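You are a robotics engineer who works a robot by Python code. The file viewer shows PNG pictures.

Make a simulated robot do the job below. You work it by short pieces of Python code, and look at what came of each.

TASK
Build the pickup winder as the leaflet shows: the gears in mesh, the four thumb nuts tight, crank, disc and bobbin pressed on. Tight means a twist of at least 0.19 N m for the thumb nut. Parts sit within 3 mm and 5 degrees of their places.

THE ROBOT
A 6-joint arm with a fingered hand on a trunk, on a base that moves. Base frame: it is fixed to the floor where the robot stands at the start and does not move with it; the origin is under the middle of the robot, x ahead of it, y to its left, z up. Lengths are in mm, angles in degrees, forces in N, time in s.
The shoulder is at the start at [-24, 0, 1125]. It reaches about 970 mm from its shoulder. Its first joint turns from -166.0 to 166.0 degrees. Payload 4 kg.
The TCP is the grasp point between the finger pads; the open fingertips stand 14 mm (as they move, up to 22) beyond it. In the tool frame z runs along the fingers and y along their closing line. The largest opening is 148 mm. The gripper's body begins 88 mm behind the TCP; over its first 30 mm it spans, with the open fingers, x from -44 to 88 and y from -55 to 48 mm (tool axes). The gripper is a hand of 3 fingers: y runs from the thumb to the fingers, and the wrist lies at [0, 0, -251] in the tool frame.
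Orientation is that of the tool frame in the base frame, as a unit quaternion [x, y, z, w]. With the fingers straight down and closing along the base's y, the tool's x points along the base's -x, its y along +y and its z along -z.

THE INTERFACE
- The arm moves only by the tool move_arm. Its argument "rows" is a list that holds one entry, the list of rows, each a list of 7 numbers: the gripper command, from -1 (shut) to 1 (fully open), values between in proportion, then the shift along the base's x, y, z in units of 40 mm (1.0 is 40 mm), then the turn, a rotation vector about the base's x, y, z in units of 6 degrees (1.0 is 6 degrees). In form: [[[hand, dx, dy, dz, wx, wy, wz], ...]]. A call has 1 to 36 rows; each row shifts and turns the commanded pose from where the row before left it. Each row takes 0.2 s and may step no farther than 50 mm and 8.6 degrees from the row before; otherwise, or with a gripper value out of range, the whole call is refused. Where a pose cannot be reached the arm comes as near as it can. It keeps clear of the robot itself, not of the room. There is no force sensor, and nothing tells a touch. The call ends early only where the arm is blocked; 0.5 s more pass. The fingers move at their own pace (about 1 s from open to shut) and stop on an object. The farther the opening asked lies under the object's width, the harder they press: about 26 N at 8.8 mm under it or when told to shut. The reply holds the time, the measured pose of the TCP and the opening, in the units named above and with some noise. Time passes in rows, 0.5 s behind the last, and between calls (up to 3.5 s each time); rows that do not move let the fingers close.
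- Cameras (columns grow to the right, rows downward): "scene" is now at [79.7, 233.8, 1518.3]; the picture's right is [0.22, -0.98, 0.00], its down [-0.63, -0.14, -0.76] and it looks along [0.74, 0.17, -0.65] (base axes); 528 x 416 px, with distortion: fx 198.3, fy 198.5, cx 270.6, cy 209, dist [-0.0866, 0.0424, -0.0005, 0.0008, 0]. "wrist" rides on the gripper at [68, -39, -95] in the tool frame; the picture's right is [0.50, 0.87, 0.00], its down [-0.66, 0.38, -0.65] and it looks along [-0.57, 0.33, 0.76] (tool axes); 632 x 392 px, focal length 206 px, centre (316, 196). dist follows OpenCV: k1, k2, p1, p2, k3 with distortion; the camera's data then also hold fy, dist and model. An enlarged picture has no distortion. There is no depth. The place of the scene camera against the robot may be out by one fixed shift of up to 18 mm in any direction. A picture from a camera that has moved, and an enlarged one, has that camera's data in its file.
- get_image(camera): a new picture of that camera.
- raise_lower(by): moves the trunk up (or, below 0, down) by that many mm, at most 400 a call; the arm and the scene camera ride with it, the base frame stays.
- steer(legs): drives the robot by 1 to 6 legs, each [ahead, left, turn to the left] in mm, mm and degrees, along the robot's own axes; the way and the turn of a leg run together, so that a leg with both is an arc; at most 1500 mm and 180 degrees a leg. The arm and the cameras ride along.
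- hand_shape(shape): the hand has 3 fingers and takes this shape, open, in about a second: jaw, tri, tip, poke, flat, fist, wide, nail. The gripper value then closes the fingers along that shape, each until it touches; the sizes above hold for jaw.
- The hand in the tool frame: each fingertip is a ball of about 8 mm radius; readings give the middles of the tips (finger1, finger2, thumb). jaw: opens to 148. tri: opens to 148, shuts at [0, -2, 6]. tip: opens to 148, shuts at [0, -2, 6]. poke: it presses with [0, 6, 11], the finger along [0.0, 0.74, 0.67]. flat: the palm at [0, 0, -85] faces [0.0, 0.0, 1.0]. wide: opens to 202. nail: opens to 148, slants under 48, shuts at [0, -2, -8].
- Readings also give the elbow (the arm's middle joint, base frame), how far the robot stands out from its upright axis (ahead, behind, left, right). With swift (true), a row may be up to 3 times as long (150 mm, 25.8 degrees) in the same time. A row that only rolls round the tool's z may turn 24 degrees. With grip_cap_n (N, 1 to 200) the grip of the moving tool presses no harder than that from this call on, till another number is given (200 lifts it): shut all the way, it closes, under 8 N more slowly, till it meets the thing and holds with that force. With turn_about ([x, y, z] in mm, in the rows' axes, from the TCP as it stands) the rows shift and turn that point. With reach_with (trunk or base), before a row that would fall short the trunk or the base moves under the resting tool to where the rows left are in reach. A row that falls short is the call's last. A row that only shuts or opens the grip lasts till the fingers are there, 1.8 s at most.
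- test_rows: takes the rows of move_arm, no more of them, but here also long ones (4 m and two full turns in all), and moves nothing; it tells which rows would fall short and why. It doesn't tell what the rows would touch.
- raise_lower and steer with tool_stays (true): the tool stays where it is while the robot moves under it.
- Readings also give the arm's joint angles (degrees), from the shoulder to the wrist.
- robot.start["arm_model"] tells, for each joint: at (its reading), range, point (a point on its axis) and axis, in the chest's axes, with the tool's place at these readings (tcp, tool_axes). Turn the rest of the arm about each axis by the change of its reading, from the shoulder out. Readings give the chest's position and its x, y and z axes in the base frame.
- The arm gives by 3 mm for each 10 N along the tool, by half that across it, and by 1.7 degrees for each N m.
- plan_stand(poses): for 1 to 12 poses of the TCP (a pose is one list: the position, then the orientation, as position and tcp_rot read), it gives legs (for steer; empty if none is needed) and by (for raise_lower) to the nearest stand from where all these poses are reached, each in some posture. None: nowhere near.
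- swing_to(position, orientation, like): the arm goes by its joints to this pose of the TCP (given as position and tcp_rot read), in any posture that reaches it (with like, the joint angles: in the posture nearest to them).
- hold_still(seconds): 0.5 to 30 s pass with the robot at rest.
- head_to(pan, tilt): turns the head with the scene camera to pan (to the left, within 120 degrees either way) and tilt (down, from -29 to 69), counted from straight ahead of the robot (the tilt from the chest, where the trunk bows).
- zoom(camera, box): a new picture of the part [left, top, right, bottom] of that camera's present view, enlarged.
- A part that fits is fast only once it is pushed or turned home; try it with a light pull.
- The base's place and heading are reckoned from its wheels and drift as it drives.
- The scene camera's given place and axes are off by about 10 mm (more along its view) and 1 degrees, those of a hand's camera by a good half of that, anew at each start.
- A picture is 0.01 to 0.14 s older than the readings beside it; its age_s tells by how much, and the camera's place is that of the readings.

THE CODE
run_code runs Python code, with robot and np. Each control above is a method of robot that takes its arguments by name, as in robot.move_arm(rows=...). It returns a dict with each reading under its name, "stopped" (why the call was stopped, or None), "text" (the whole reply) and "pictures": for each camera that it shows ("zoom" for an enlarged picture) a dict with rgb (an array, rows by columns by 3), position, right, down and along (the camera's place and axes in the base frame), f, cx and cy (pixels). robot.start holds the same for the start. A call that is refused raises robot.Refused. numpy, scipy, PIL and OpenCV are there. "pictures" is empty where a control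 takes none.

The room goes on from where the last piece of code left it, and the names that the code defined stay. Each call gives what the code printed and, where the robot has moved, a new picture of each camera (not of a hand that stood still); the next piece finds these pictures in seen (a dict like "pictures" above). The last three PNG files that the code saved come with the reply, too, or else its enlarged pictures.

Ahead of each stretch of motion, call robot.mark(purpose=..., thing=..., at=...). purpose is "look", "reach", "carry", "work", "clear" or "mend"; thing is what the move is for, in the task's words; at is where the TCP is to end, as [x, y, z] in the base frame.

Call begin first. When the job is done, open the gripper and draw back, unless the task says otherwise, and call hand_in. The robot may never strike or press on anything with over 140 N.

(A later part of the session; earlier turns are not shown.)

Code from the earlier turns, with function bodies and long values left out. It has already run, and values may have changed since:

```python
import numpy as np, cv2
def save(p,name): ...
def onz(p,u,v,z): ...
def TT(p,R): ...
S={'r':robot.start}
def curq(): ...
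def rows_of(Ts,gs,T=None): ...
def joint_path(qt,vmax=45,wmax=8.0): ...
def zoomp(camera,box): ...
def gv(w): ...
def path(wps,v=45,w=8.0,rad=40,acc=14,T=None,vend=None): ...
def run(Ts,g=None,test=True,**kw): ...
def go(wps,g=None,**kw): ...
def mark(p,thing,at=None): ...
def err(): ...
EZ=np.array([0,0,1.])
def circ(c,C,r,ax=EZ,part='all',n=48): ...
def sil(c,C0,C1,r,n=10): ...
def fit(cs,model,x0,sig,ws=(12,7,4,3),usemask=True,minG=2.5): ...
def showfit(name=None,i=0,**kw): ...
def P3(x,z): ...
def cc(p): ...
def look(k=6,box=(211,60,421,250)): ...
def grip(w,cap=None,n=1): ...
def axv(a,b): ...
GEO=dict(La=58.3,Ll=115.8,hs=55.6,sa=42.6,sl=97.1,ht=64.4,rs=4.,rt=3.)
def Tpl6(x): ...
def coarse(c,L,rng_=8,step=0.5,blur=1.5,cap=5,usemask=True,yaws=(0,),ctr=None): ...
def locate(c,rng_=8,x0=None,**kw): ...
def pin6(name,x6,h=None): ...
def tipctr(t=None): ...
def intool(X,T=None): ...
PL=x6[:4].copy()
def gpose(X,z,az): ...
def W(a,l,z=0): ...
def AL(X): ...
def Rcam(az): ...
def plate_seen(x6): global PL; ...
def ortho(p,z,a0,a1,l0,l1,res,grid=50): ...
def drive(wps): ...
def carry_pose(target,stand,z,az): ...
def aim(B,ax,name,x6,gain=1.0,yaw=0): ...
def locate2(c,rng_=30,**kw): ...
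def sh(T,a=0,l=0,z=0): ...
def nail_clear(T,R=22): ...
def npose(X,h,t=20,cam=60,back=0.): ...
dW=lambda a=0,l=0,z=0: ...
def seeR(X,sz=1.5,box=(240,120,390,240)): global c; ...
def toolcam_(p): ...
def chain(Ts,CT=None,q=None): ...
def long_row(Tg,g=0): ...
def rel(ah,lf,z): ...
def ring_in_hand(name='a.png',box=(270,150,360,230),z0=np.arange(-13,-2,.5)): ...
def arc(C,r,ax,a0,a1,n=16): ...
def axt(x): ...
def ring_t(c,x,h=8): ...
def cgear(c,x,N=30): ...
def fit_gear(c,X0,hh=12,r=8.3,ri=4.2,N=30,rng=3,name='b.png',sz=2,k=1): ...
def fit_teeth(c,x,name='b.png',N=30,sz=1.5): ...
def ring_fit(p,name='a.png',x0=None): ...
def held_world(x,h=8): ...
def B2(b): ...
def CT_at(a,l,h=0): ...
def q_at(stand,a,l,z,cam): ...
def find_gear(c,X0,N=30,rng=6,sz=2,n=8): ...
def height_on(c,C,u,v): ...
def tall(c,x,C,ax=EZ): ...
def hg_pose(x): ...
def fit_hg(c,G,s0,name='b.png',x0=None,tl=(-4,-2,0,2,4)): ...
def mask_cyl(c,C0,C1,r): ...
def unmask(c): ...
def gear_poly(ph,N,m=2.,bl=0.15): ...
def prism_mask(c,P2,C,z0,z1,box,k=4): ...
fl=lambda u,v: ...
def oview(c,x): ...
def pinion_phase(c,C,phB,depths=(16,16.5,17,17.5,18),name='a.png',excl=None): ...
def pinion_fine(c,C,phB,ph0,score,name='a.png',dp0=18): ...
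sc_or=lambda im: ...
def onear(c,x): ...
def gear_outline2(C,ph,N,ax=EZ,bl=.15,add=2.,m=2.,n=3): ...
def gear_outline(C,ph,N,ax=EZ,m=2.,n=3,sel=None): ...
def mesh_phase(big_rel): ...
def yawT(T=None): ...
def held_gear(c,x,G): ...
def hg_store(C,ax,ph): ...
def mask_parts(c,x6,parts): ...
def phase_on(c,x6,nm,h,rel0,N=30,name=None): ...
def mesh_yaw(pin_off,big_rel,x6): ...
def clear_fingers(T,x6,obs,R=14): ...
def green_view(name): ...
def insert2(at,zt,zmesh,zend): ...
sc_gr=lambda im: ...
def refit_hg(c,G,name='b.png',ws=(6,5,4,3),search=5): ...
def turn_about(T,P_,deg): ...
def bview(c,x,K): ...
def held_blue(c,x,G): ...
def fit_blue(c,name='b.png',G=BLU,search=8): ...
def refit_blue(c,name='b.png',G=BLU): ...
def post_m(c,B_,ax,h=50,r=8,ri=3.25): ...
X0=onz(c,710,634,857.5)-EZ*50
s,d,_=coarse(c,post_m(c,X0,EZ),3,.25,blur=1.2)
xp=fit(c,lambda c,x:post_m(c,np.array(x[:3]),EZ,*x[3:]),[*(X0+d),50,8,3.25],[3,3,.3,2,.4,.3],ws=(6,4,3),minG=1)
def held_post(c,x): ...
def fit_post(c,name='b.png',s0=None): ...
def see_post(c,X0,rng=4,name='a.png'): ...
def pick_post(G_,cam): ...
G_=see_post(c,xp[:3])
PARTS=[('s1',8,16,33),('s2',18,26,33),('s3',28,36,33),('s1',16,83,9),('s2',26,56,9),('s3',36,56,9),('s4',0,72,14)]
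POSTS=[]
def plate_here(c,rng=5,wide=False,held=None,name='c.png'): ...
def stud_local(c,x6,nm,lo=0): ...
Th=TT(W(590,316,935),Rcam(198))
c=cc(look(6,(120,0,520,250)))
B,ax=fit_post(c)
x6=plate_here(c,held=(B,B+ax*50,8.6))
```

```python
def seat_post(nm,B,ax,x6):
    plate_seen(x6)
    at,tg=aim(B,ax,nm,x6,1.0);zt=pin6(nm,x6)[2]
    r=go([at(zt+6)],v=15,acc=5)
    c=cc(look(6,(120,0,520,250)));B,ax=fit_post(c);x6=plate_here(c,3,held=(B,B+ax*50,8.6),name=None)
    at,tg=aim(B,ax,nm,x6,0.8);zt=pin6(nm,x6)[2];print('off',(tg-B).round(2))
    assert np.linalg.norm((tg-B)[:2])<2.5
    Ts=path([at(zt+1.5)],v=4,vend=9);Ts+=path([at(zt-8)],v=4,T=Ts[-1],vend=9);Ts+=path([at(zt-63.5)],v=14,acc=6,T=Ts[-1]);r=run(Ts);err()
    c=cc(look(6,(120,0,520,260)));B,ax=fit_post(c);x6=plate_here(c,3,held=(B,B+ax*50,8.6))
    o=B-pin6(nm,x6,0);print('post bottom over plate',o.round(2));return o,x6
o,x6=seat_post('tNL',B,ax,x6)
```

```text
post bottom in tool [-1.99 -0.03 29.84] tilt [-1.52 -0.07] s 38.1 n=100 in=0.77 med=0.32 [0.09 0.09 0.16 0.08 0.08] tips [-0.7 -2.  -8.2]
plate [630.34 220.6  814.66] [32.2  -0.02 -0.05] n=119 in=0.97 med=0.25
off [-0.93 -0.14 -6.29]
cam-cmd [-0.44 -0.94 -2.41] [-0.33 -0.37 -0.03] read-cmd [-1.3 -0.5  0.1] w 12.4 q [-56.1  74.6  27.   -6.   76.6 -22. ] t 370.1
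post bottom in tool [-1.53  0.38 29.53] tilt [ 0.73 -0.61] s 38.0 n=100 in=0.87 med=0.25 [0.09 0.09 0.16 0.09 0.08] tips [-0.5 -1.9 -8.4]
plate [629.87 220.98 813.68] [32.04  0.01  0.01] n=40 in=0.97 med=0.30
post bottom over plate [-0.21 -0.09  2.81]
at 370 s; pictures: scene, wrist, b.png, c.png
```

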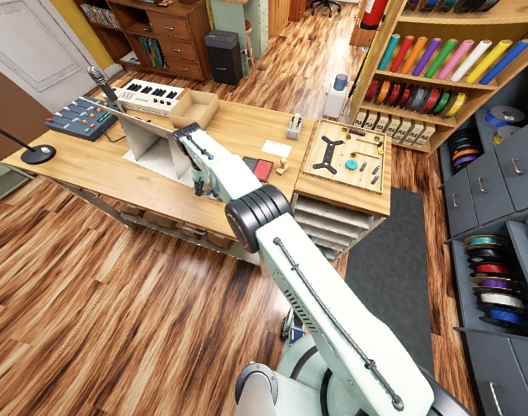

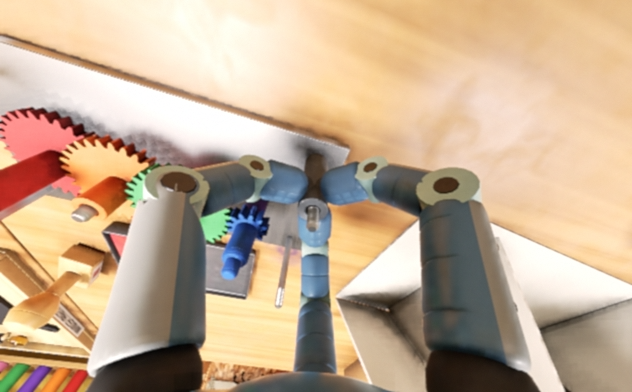

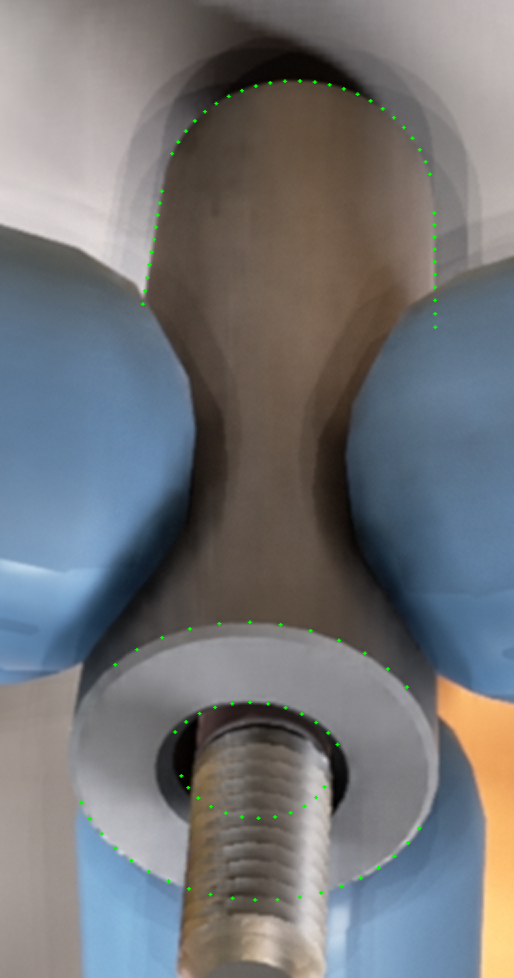

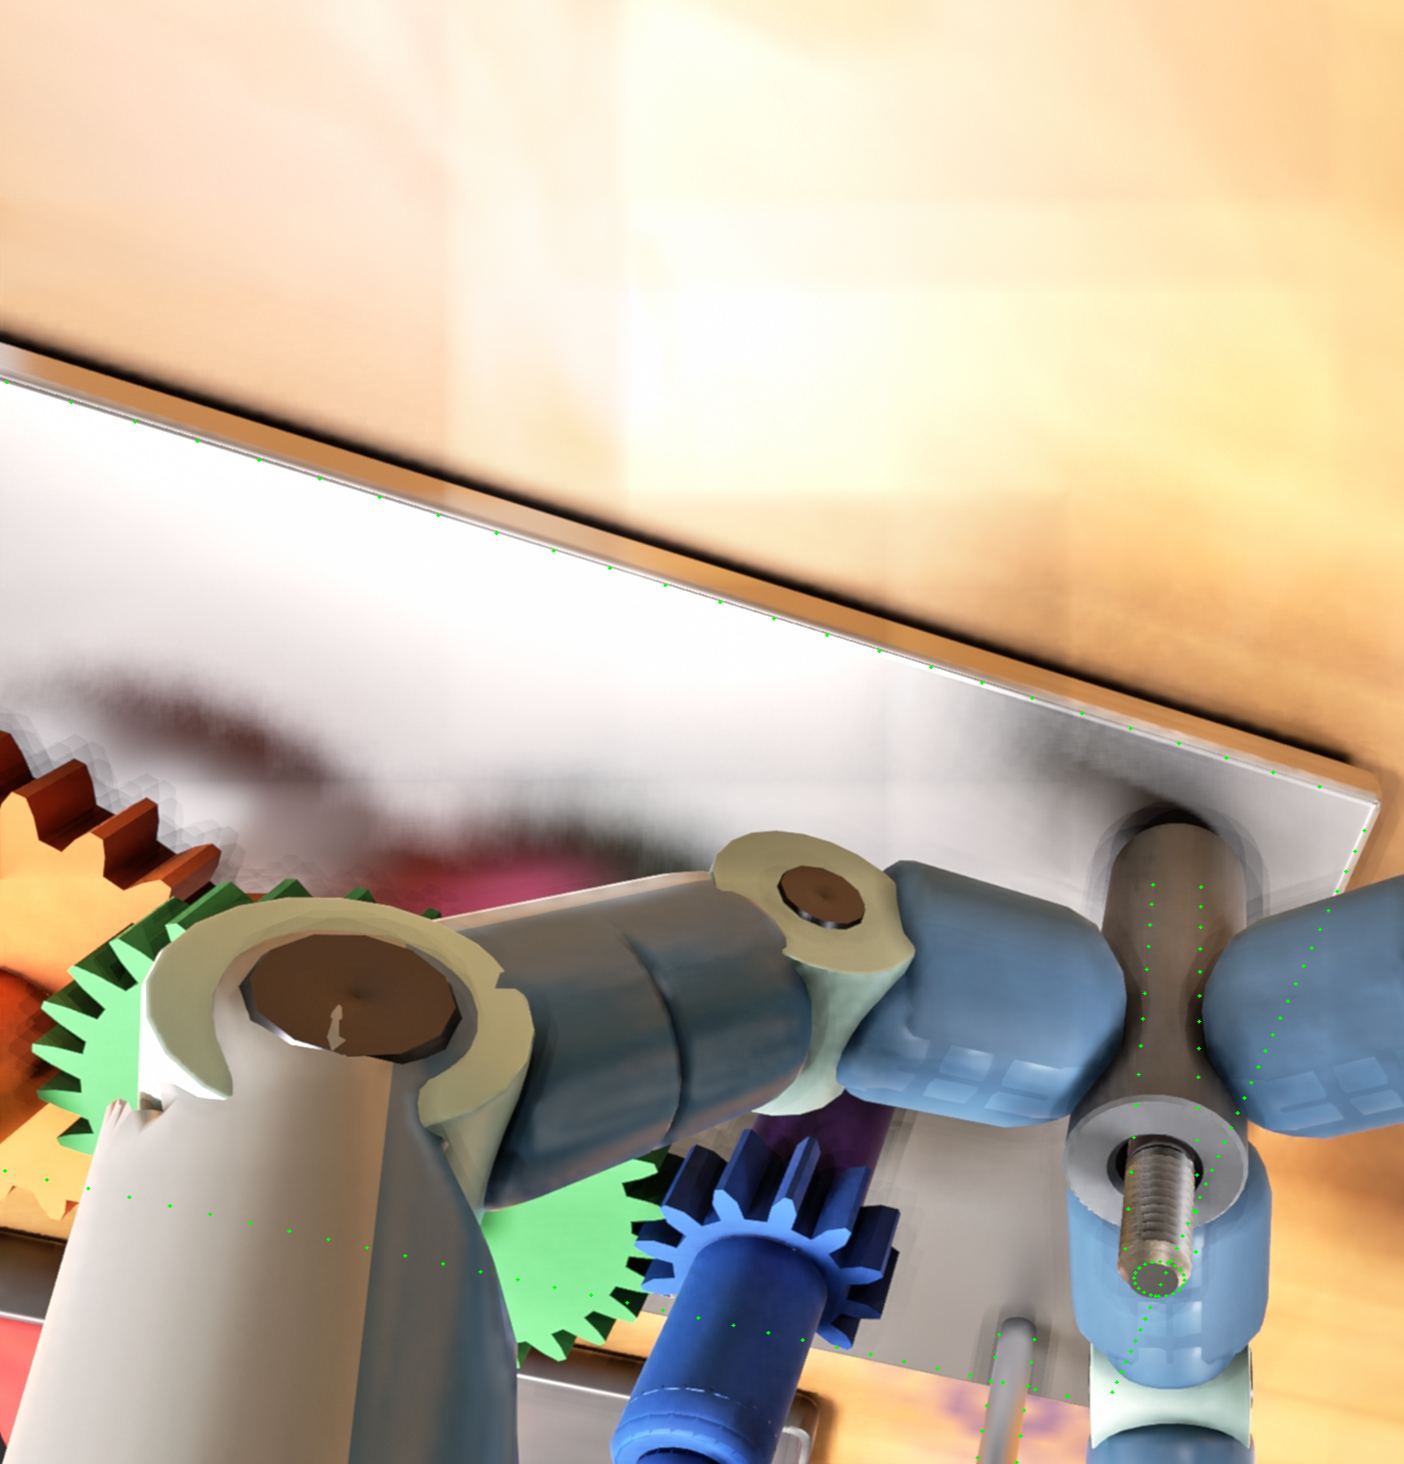

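```python
import inspect
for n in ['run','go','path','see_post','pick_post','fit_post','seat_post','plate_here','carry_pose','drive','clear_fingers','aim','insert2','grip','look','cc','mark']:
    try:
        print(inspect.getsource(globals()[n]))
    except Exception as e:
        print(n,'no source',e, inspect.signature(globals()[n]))
print(S['cmd'][:3,3], S['g'])
```

```text
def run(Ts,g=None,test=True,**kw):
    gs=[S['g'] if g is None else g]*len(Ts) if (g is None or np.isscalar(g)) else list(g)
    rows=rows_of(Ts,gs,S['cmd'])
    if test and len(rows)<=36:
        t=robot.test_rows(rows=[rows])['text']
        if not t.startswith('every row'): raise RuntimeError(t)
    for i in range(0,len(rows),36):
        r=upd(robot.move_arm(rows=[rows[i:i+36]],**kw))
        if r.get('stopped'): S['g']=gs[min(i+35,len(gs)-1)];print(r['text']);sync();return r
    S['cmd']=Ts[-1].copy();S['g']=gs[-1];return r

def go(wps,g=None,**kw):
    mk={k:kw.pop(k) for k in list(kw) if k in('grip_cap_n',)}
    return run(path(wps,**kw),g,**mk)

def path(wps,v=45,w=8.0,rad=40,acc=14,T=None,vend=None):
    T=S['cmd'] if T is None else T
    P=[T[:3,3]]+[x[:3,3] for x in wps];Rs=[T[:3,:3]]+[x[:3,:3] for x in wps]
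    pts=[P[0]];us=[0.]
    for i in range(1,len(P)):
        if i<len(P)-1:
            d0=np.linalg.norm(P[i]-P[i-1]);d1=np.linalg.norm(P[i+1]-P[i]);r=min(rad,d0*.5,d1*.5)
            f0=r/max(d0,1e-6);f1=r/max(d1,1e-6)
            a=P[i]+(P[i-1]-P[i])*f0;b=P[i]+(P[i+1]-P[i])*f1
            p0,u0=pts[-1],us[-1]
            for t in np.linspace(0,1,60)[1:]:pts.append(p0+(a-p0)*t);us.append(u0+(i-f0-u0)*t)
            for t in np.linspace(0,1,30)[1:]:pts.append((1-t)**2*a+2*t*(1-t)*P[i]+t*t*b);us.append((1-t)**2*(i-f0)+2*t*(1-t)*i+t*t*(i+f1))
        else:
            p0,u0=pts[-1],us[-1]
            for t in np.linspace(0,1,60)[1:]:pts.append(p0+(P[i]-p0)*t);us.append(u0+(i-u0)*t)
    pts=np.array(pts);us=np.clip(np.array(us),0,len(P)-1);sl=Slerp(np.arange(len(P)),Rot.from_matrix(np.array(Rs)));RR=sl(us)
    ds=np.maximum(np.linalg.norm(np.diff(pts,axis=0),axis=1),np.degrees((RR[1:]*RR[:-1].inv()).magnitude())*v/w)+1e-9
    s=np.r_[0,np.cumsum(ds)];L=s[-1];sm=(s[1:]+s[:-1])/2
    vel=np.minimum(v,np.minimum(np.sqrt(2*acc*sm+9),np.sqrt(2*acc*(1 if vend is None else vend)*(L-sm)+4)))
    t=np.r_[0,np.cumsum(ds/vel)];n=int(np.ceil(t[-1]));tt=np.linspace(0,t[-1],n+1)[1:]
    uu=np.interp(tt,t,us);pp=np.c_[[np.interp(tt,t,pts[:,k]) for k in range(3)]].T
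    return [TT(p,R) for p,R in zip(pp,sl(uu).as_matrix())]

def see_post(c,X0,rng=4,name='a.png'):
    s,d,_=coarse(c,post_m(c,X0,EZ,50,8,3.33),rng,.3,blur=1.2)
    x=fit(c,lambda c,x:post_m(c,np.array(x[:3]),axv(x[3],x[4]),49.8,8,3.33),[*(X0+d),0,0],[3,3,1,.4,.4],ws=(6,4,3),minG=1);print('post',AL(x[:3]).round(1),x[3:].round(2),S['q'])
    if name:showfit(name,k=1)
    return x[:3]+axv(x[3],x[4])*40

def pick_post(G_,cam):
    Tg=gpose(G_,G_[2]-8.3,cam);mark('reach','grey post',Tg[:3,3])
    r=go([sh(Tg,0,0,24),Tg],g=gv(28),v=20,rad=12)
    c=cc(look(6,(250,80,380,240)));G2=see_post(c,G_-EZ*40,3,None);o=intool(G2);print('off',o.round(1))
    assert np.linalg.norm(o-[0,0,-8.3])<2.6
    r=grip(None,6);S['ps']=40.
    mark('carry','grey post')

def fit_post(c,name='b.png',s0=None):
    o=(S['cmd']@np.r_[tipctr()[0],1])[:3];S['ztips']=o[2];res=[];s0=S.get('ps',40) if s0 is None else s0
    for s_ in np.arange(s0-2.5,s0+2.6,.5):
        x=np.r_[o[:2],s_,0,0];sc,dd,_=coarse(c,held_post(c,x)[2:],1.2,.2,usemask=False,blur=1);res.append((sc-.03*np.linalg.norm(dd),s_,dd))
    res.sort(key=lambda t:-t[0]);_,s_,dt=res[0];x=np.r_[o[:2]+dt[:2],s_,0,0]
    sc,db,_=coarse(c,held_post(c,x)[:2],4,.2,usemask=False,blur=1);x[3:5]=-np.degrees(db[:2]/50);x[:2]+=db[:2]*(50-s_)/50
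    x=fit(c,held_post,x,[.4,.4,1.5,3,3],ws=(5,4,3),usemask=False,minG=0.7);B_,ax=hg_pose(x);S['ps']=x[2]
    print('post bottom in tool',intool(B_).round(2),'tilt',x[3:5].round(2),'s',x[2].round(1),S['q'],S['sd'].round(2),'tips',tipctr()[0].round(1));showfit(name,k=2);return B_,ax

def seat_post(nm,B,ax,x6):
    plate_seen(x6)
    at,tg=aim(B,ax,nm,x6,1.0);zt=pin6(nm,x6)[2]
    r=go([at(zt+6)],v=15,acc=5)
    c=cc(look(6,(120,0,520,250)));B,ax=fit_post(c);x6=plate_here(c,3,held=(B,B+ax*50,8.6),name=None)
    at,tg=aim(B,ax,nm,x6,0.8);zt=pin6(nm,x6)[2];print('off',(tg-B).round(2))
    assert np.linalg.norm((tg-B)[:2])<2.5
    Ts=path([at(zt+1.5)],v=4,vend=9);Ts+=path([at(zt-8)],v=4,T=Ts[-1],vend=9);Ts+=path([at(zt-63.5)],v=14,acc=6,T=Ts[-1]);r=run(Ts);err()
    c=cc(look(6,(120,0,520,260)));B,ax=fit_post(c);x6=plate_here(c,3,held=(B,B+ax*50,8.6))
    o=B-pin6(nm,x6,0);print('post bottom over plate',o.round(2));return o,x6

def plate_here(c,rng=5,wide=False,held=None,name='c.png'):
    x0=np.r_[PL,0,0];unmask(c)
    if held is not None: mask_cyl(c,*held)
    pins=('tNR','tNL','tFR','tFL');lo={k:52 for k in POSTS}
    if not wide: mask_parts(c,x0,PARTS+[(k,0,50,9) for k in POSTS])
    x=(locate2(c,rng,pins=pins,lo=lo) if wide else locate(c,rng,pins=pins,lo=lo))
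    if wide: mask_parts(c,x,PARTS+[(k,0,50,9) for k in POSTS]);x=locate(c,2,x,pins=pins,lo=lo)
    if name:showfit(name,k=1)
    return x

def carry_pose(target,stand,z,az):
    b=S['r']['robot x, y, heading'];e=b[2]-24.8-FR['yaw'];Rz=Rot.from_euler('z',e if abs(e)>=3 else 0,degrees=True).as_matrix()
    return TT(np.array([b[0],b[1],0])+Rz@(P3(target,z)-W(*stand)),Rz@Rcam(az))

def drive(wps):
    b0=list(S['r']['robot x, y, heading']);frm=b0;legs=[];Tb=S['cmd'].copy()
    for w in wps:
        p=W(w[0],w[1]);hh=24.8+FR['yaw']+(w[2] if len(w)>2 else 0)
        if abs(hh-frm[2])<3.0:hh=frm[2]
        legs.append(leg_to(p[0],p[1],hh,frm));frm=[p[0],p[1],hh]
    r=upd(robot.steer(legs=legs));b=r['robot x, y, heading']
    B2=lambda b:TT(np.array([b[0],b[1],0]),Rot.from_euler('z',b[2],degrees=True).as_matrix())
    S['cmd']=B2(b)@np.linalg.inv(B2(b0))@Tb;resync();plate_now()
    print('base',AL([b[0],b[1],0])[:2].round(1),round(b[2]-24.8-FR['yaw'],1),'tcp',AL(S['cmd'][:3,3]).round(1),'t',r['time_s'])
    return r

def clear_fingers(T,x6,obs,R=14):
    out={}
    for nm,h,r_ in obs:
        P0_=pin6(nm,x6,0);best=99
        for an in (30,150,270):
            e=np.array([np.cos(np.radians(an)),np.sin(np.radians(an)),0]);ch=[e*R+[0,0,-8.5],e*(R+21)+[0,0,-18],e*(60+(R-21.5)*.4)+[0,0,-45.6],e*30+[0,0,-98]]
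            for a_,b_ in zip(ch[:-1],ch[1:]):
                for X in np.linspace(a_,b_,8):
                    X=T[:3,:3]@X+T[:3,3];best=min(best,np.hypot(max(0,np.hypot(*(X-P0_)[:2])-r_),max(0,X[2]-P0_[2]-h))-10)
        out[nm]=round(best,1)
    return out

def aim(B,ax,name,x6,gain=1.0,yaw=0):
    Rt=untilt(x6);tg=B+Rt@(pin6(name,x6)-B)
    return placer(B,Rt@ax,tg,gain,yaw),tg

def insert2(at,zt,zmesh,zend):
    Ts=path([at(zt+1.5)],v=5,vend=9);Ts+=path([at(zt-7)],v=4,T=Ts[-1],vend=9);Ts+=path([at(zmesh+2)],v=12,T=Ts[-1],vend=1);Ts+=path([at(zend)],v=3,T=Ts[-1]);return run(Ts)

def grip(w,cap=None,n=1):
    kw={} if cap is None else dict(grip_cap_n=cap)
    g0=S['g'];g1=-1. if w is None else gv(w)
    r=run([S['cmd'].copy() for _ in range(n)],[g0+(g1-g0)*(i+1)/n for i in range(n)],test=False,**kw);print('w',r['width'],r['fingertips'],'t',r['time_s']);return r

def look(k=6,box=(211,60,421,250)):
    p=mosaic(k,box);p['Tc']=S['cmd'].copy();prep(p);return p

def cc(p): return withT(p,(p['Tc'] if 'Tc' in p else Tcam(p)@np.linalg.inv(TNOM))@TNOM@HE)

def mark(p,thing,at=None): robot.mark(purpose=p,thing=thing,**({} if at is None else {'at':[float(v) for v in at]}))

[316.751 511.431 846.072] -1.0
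at 370 s; pictures: none, as the robot has not moved
```

```python
Tq=S['cmd'].copy();print(AL(Tq[:3,3]),curq().round(0))
Tup=Tq.copy();Tup[2,3]=925
mark('clear','grey post',Tup[:3,3])
r=run([Tq,Tq],[gv(19),gv(27)])
r=go([Tup],v=28)
POSTS.append('tNL')
c=cc(look(6,(120,0,520,260)));x6=plate_here(c,4);plate_seen(x6);print(AL(x6[:3]),x6[3:])
save(c['rgb'],'a.png')
```

```text
[585.63  318.166 846.072] [-56.  75.  27.  -6.  77. -22.]
plate [630.13 220.97 815.3 ] [32.18  0.29 -0.03] n=142 in=0.85 med=0.29
[630.9   221.2   815.298] [32.181  0.287 -0.031]
Traceback (most recent call last):
  File "code195", line 8, in <module>
    save(c['rgb'],'a.png')
    ~~~~^^^^^^^^^^^^^^^^^^
  File "code1", line 7, in save
    Image.fromarray(np.asarray(p['rgb']).astype(np.uint8)).save(name)
                               ~^^^^^^^
IndexError: only integers, slices (`:`), ellipsis (`...`), numpy.newaxis (`None`) and integer or boolean arrays are valid indices
at 373 s; pictures: scene, wrist, c.png
```

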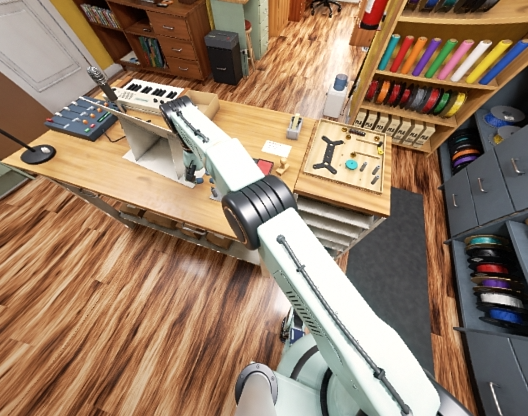

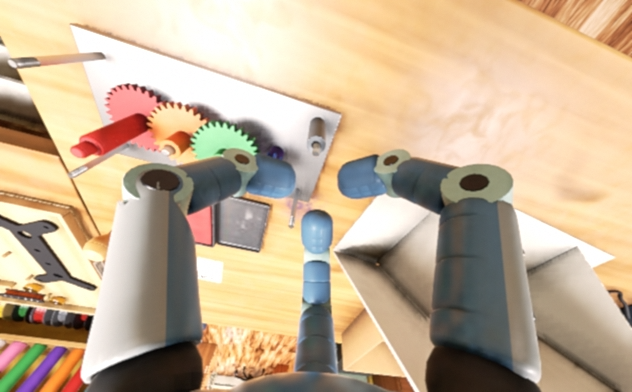

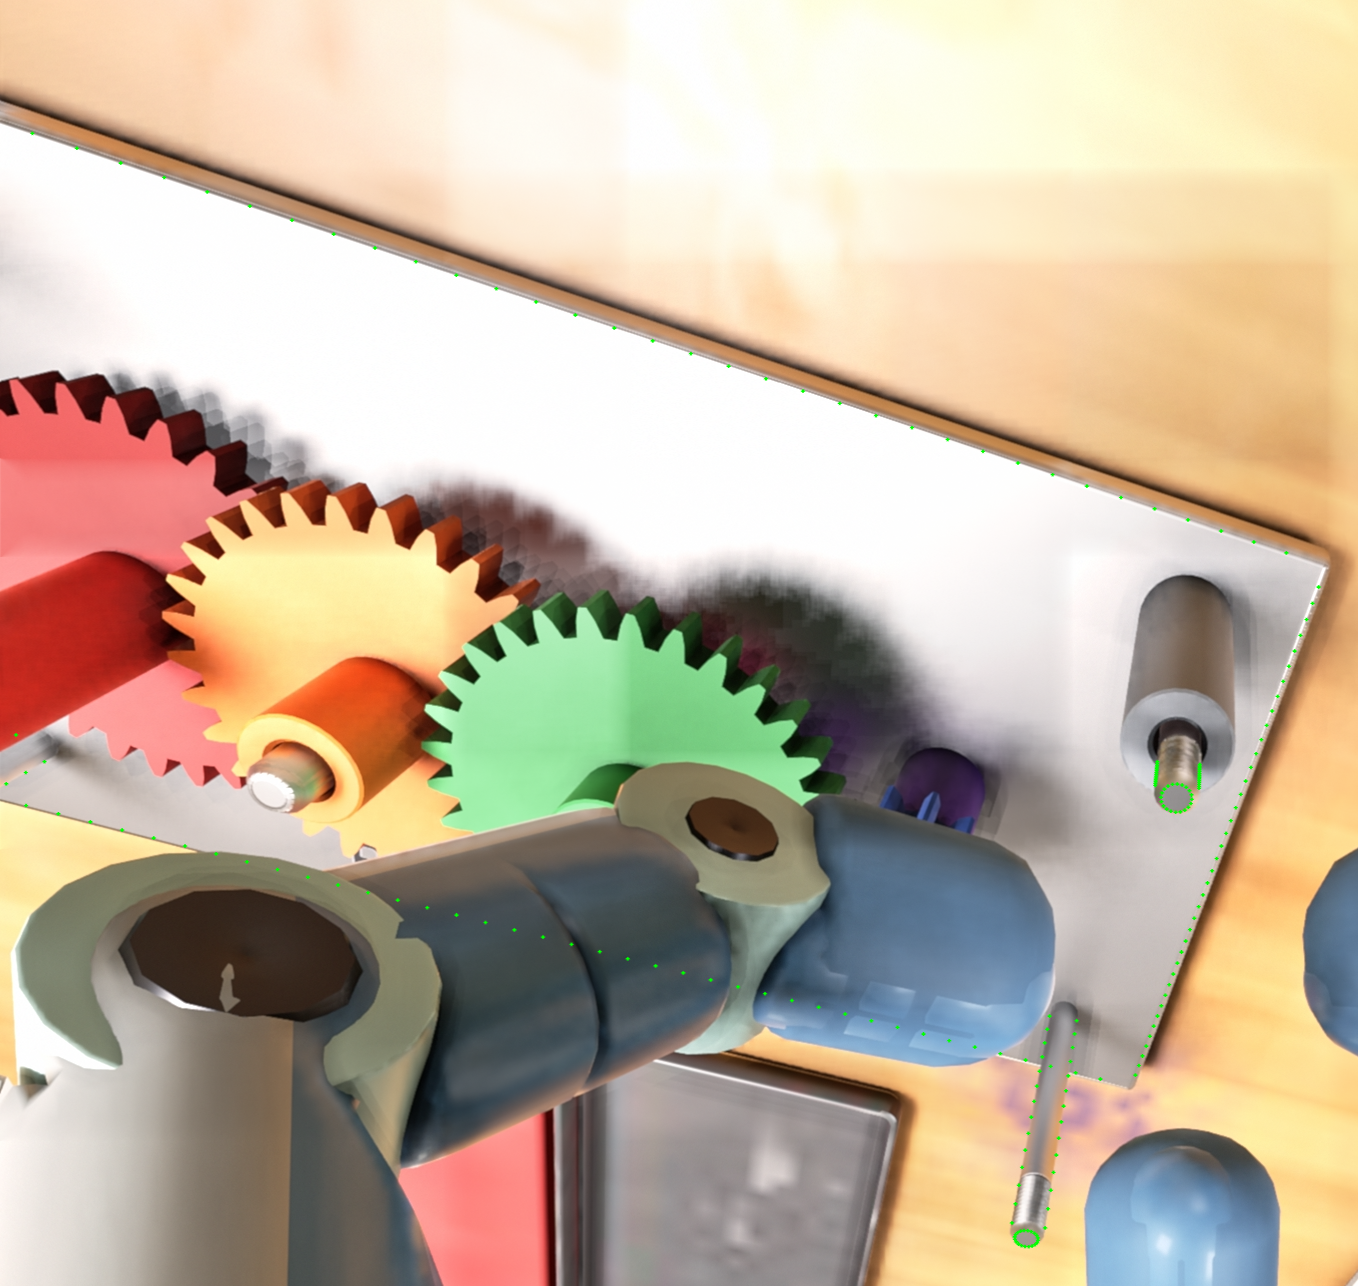

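```python
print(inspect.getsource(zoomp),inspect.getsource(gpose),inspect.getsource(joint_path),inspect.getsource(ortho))
p=zoomp('scene',[300,115,400,200]);save(p,'a.png')
b=S['r']['robot x, y, heading'];print(AL([b[0],b[1],0]),b)
for cam in (150,):
    Th=gpose(W(865,-285),893,cam);Tm=gpose(W(640,100),945,180);Tm2=gpose(W(850,-250),940,cam)
    Ts=path([Tm,Tm2,Th]);print(len(Ts),robot.test_rows(rows=[rows_of(Ts,[S['g']]*len(Ts),S['cmd'])])['text'])
```

```text
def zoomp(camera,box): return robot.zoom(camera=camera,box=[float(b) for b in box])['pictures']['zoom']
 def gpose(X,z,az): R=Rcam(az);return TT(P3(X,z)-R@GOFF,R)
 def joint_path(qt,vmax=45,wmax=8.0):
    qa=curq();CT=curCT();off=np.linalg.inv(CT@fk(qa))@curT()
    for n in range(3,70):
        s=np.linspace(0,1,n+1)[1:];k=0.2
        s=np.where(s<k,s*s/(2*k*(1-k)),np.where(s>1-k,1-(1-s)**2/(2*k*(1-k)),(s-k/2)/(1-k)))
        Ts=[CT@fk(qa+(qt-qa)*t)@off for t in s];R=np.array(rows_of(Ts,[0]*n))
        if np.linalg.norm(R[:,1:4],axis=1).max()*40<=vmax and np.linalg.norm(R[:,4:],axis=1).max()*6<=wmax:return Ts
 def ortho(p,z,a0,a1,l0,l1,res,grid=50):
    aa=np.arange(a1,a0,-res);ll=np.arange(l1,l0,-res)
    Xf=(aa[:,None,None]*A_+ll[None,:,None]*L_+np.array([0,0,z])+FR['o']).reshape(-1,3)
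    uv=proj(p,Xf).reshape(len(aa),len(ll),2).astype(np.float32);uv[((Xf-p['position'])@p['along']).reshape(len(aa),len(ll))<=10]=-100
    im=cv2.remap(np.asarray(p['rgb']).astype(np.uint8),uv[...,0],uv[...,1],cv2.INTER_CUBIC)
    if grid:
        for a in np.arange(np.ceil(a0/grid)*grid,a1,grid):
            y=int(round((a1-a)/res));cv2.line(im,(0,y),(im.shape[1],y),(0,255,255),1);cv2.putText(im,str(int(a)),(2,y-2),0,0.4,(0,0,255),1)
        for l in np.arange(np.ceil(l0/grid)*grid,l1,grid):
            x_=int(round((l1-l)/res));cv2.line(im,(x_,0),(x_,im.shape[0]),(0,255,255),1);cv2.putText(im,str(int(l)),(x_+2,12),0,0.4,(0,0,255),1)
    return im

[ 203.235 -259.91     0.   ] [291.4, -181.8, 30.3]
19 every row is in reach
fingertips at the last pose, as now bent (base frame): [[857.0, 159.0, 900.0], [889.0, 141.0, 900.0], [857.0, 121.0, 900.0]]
at 373 s; pictures: scene, wrist, a.png
```

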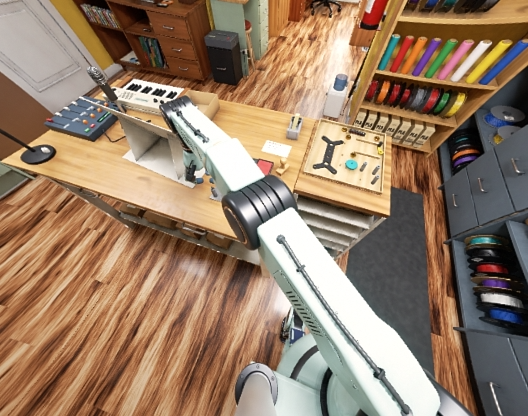

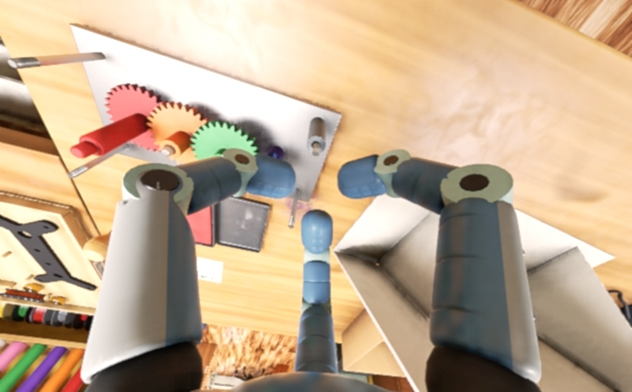

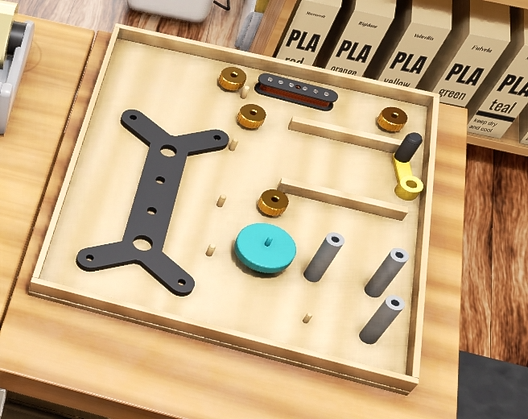

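```python
cam=150;Th=gpose(W(865,-285),893,cam)
mark('reach','grey post',Th[:3,3])
r=go([gpose(W(640,100),945,180),gpose(W(850,-250),940,cam),Th],g=gv(28));err()
c=cc(look(6,(200,50,440,250)));G_=see_post(c,W(865,-285,807.5),7)
```

```text
cam-cmd [ 0.56 -0.09 -0.92] [-0.53 -0.06 -0.21] read-cmd [-2.  -1.4 -0.4] w 27.3 q [  0.7  56.1  50.3  -0.4  66.  -31.6] t 377.0
post [ 870.5 -285.   807.9] [-0.12 -0.27] n=104 in=0.88 med=0.37
at 377 s; pictures: scene, wrist, a.png
```

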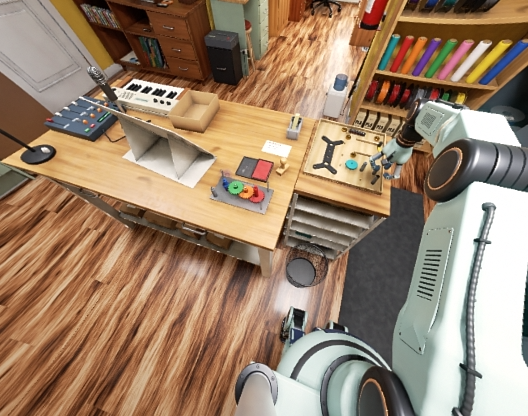

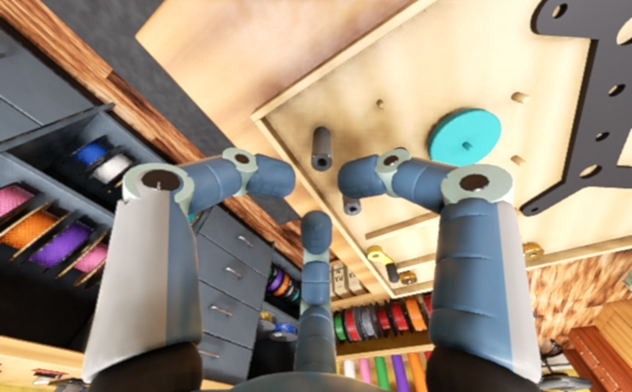

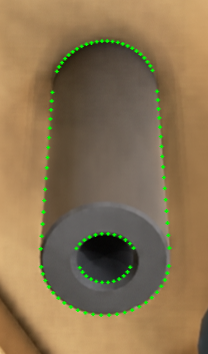

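```python
pick_post(G_,150)
Tg=S['cmd'].copy()
Tc=carry_pose(W(673,318),(190,-150),937,218);print(AL(Tc[:3,3]))
mark('carry','grey post',P3(W(673,318),937))
Ts=path([sh(Tg,0,0,30)],v=14,acc=6,vend=9)
T1=gpose(W(860,-270),945,150)
Ts+=path([sh(Tg,0,0,70),gpose(W(760,-60),950,185),Tc],T=Ts[-1],v=36,rad=50);print(len(Ts))
r=run(Ts);err()
```

```text
post [ 869.4 -285.7  808.5] [ 0.1  -0.32] n=76 in=0.78 med=0.32
off [ 0.  -0.5 -8.9]
w 12.9 [[12.6, 6.7, -9.3], [-11.2, 6.2, -8.6], [0.0, -14.3, -9.4]] t 379.3
[686.235 208.09  937.   ]
21
cam-cmd [-1.22 -0.17 -2.11] [-0.32 -0.4  -0.11] read-cmd [-1.8 -0.9 -1.2] w 12.5 q [-45.1  56.8  46.   -6.4  71.9 -52.2] t 383.9
at 384 s; pictures: scene, wrist, 2426_zoom.png, 2427_zoom.png, 2428_zoom.png
```

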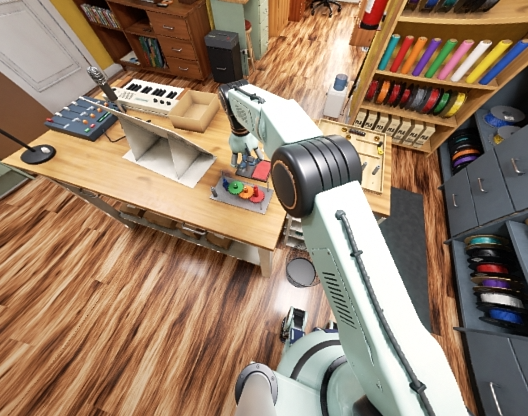

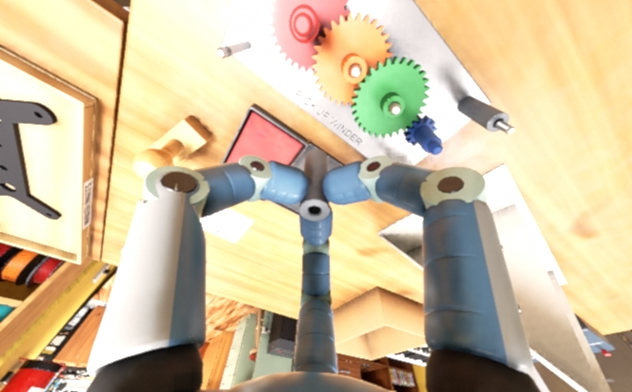

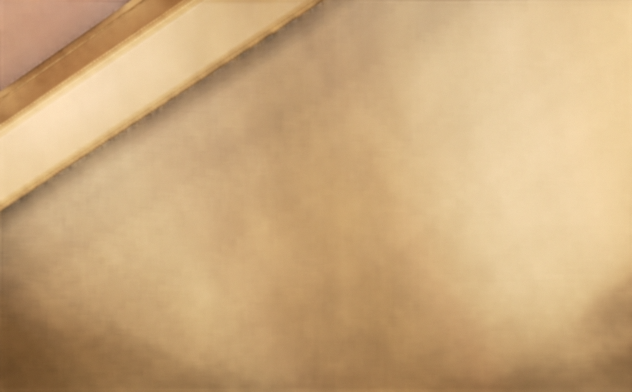

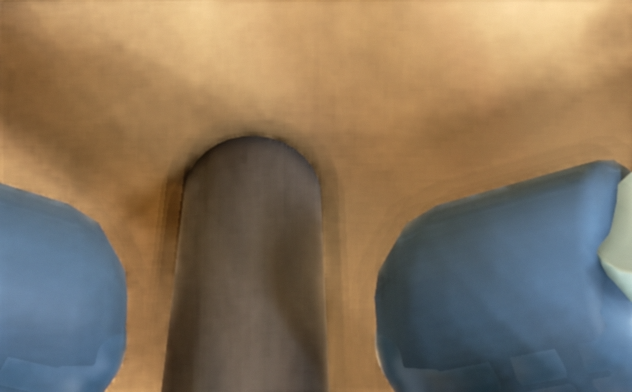

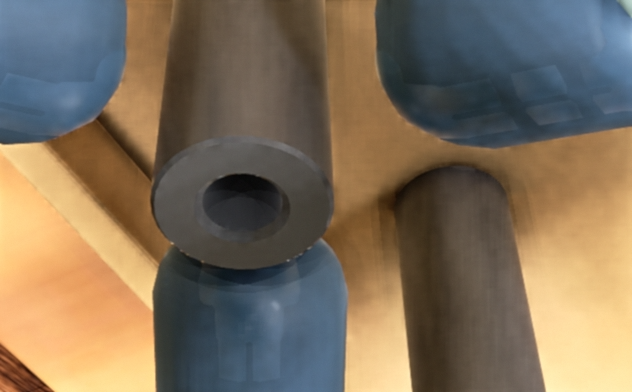

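```python
r=drive([(190,-150)])
c=cc(look(6,(120,0,520,250)));B,ax=fit_post(c);x6=plate_here(c,10,wide=True,held=(B,B+ax*50,8.6));print((pin6('tFL',x6)-B).round(1))
```

```text
base [ 189.8 -150.6] -1.4 tcp [671.  321.5 937. ] t 385.9
post bottom in tool [ 1.32 -1.02 29.95] tilt [1.17 1.42] s 38.6 n=100 in=0.82 med=0.34 [0.05 0.11 0.13 0.07 0.09] tips [ 1.2 -1.6 -8.6]
plate [630.48 223.59 813.31] [32.24  0.23  0.01] n=158 in=0.73 med=0.38
plate [630.48 223.53 813.28] [32.32  0.42 -0.04] n=115 in=0.92 med=0.24
[  1.3   1.2 -27.9]
at 386 s; pictures: scene, wrist, b.png, c.png
```

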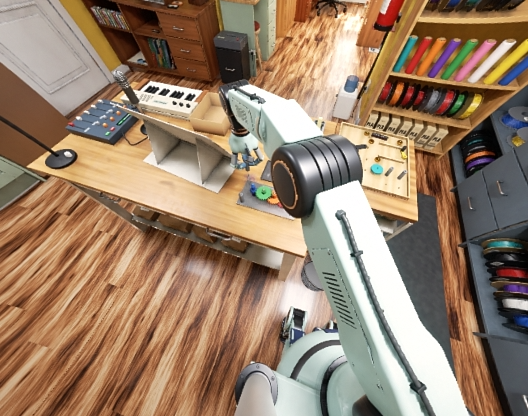

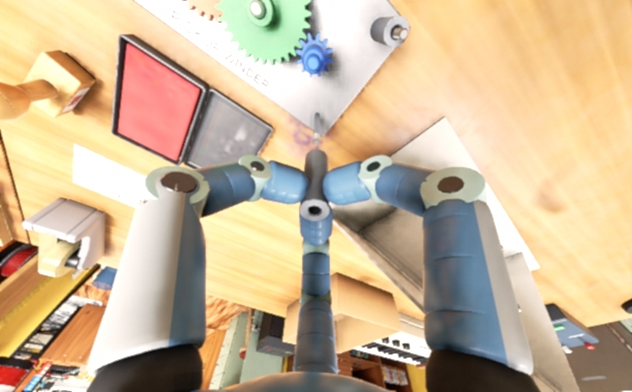

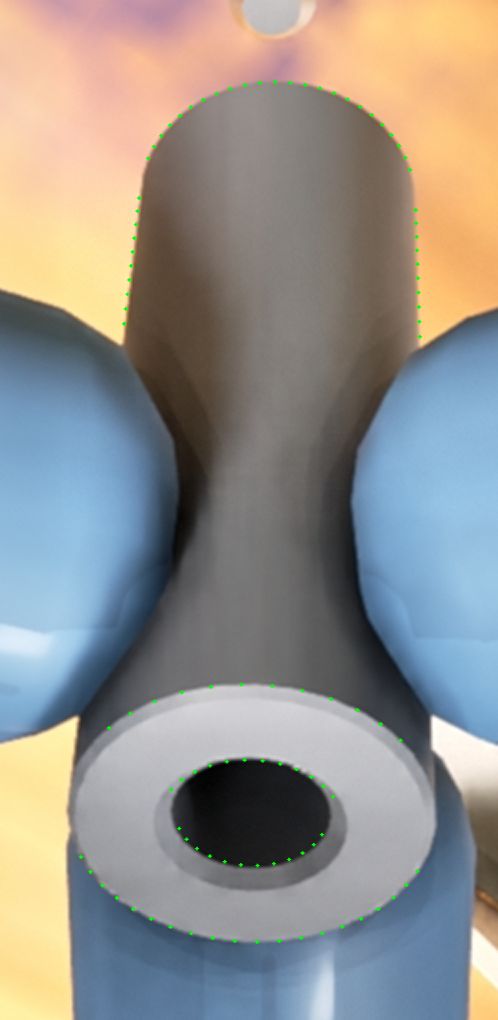

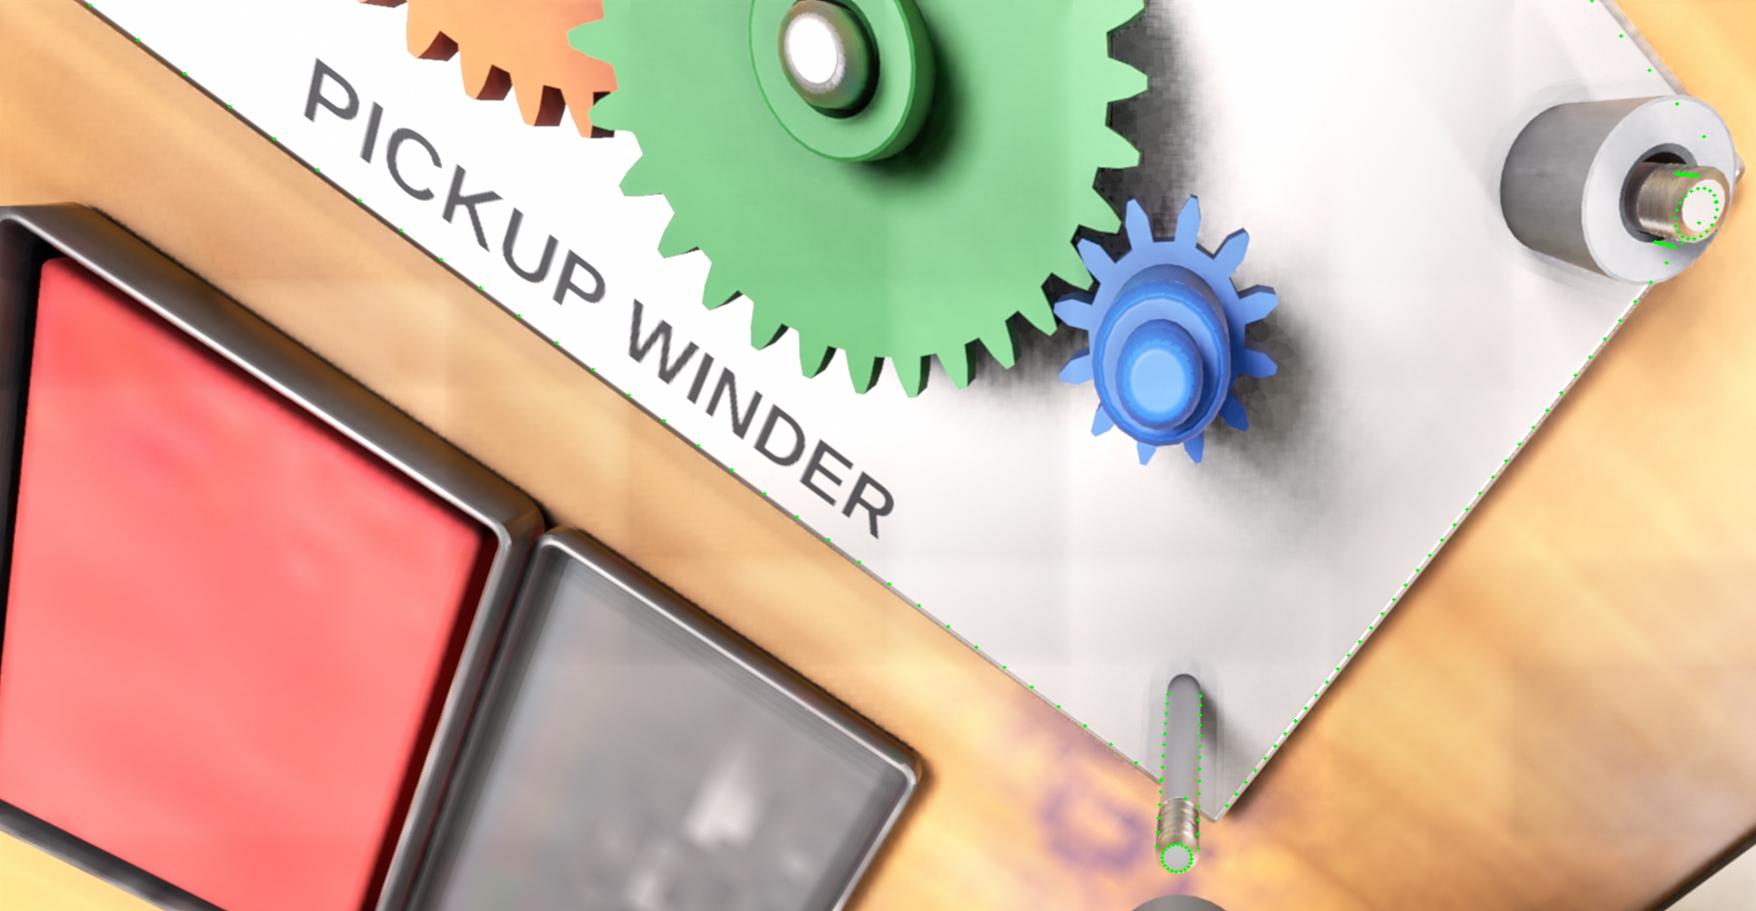

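```python
at,tg=aim(B,ax,'tFL',x6);Tf=at(pin6('tFL',x6,0)[2]+1.5)
cl=clear_fingers(Tf,x6,[('s4',71,7.5),('s3',56,8),('s3',40,33),('tNL',65,8)]);print(cl)
assert min(cl.values())>3
mark('carry','grey post',Tf[:3,3])
o,x6=seat_post('tFL',B,ax,x6)
```

```text
{'s4': np.float64(28.6), 's3': np.float64(20.3), 'tNL': np.float64(22.0)}
post bottom in tool [ 1.43 -1.03 29.93] tilt [ 0.31 -0.26] s 38.5 n=100 in=0.84 med=0.44 [0.05 0.12 0.13 0.07 0.09] tips [ 1.2 -1.6 -8.6]
plate [630.55 220.97 813.61] [32.2   0.15  0.07] n=87 in=0.77 med=0.35
off [-0.04  0.24 -6.22]
cam-cmd [ 0.46  0.87 -2.29] [ 0.03 -0.27  0.06] read-cmd [ 0.5  0.2 -2.1] w 12.2 q [-44.6  61.6  52.   -7.5  58.9 -51. ] t 389.7
post bottom in tool [ 1.47 -2.18 29.48] tilt [-0.94 -0.05] s 37.9 n=99 in=0.77 med=0.45 [0.06 0.13 0.15 0.08 0.11] tips [ 0.3 -1.4 -8.4]
numpy/_core/fromnumeric.py:3860: RuntimeWarning: Mean of empty slice.
  return _methods._mean(a, axis=axis, dtype=dtype,
numpy/_core/_methods.py:144: RuntimeWarning: invalid value encountered in scalar divide
  ret = ret.dtype.type(ret / rcount)
plate [626.77 220.21 813.5 ] [31.72  0.    0.  ] n=0 in=nan med=nan
post bottom over plate [2.79 1.45 2.35]
at 390 s; pictures: scene, wrist, b.png
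```

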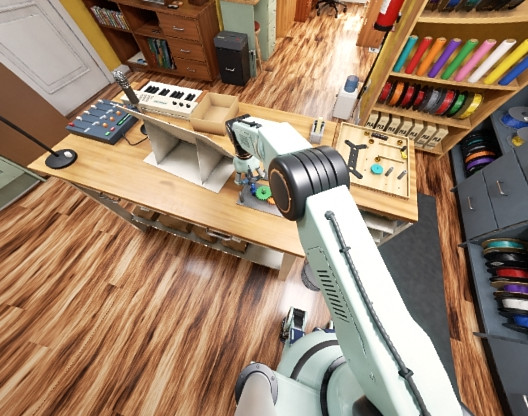

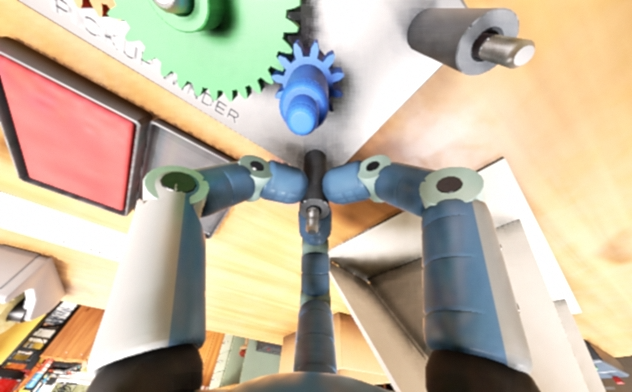

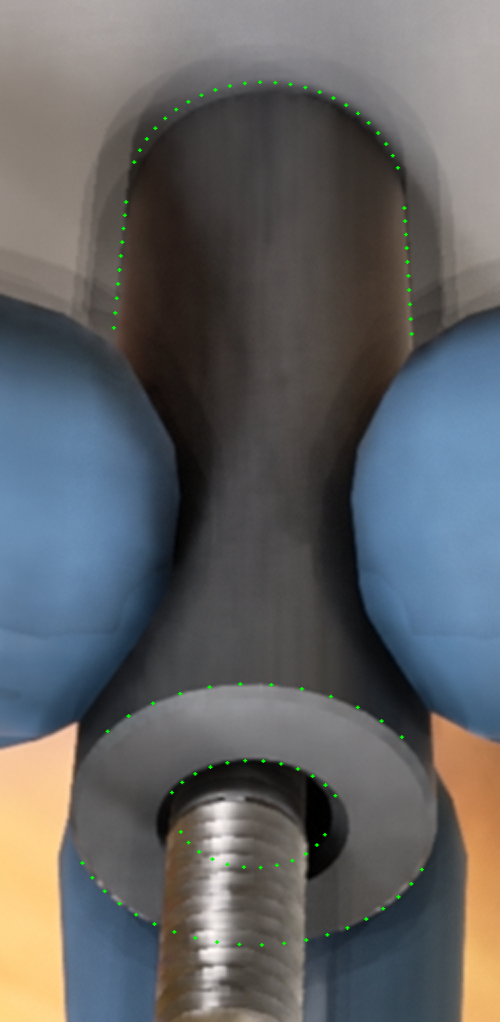

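```python
Tq=S['cmd'].copy();Tup=Tq.copy();Tup[2,3]=925
mark('clear','grey post',Tup[:3,3])
r=run([Tq,Tq],[gv(19),gv(27)])
r=go([Tup],v=28);POSTS.append('tFL')
save(robot.get_image(camera='wrist')['pictures']['wrist'],'b.png')
ST=(288,-402)
mark('reach','grey post',P3(W(926,-231),893))
Tc=carry_pose(W(926,-231),ST,925,150);print(AL(Tc[:3,3]))
r=go([gpose(W(720,200),945,190),Tc],g=gv(28))
r=drive([(212,-322),ST])
r=go([gpose(W(926,-231),893,150)],v=25)
c=cc(look(6,(200,50,440,250)));G_=see_post(c,W(926,-231,807.5),12)
```

```text
[827.336  19.397 925.   ]
base [ 292.  -399.6] -0.9 tcp [ 923.5 -225.3  925. ] t 398.6
post [ 920.6 -227.4  807.8] [-0.18 -0.2 ] n=104 in=0.88 med=0.30
at 400 s; pictures: scene, wrist, b.png, a.png
```

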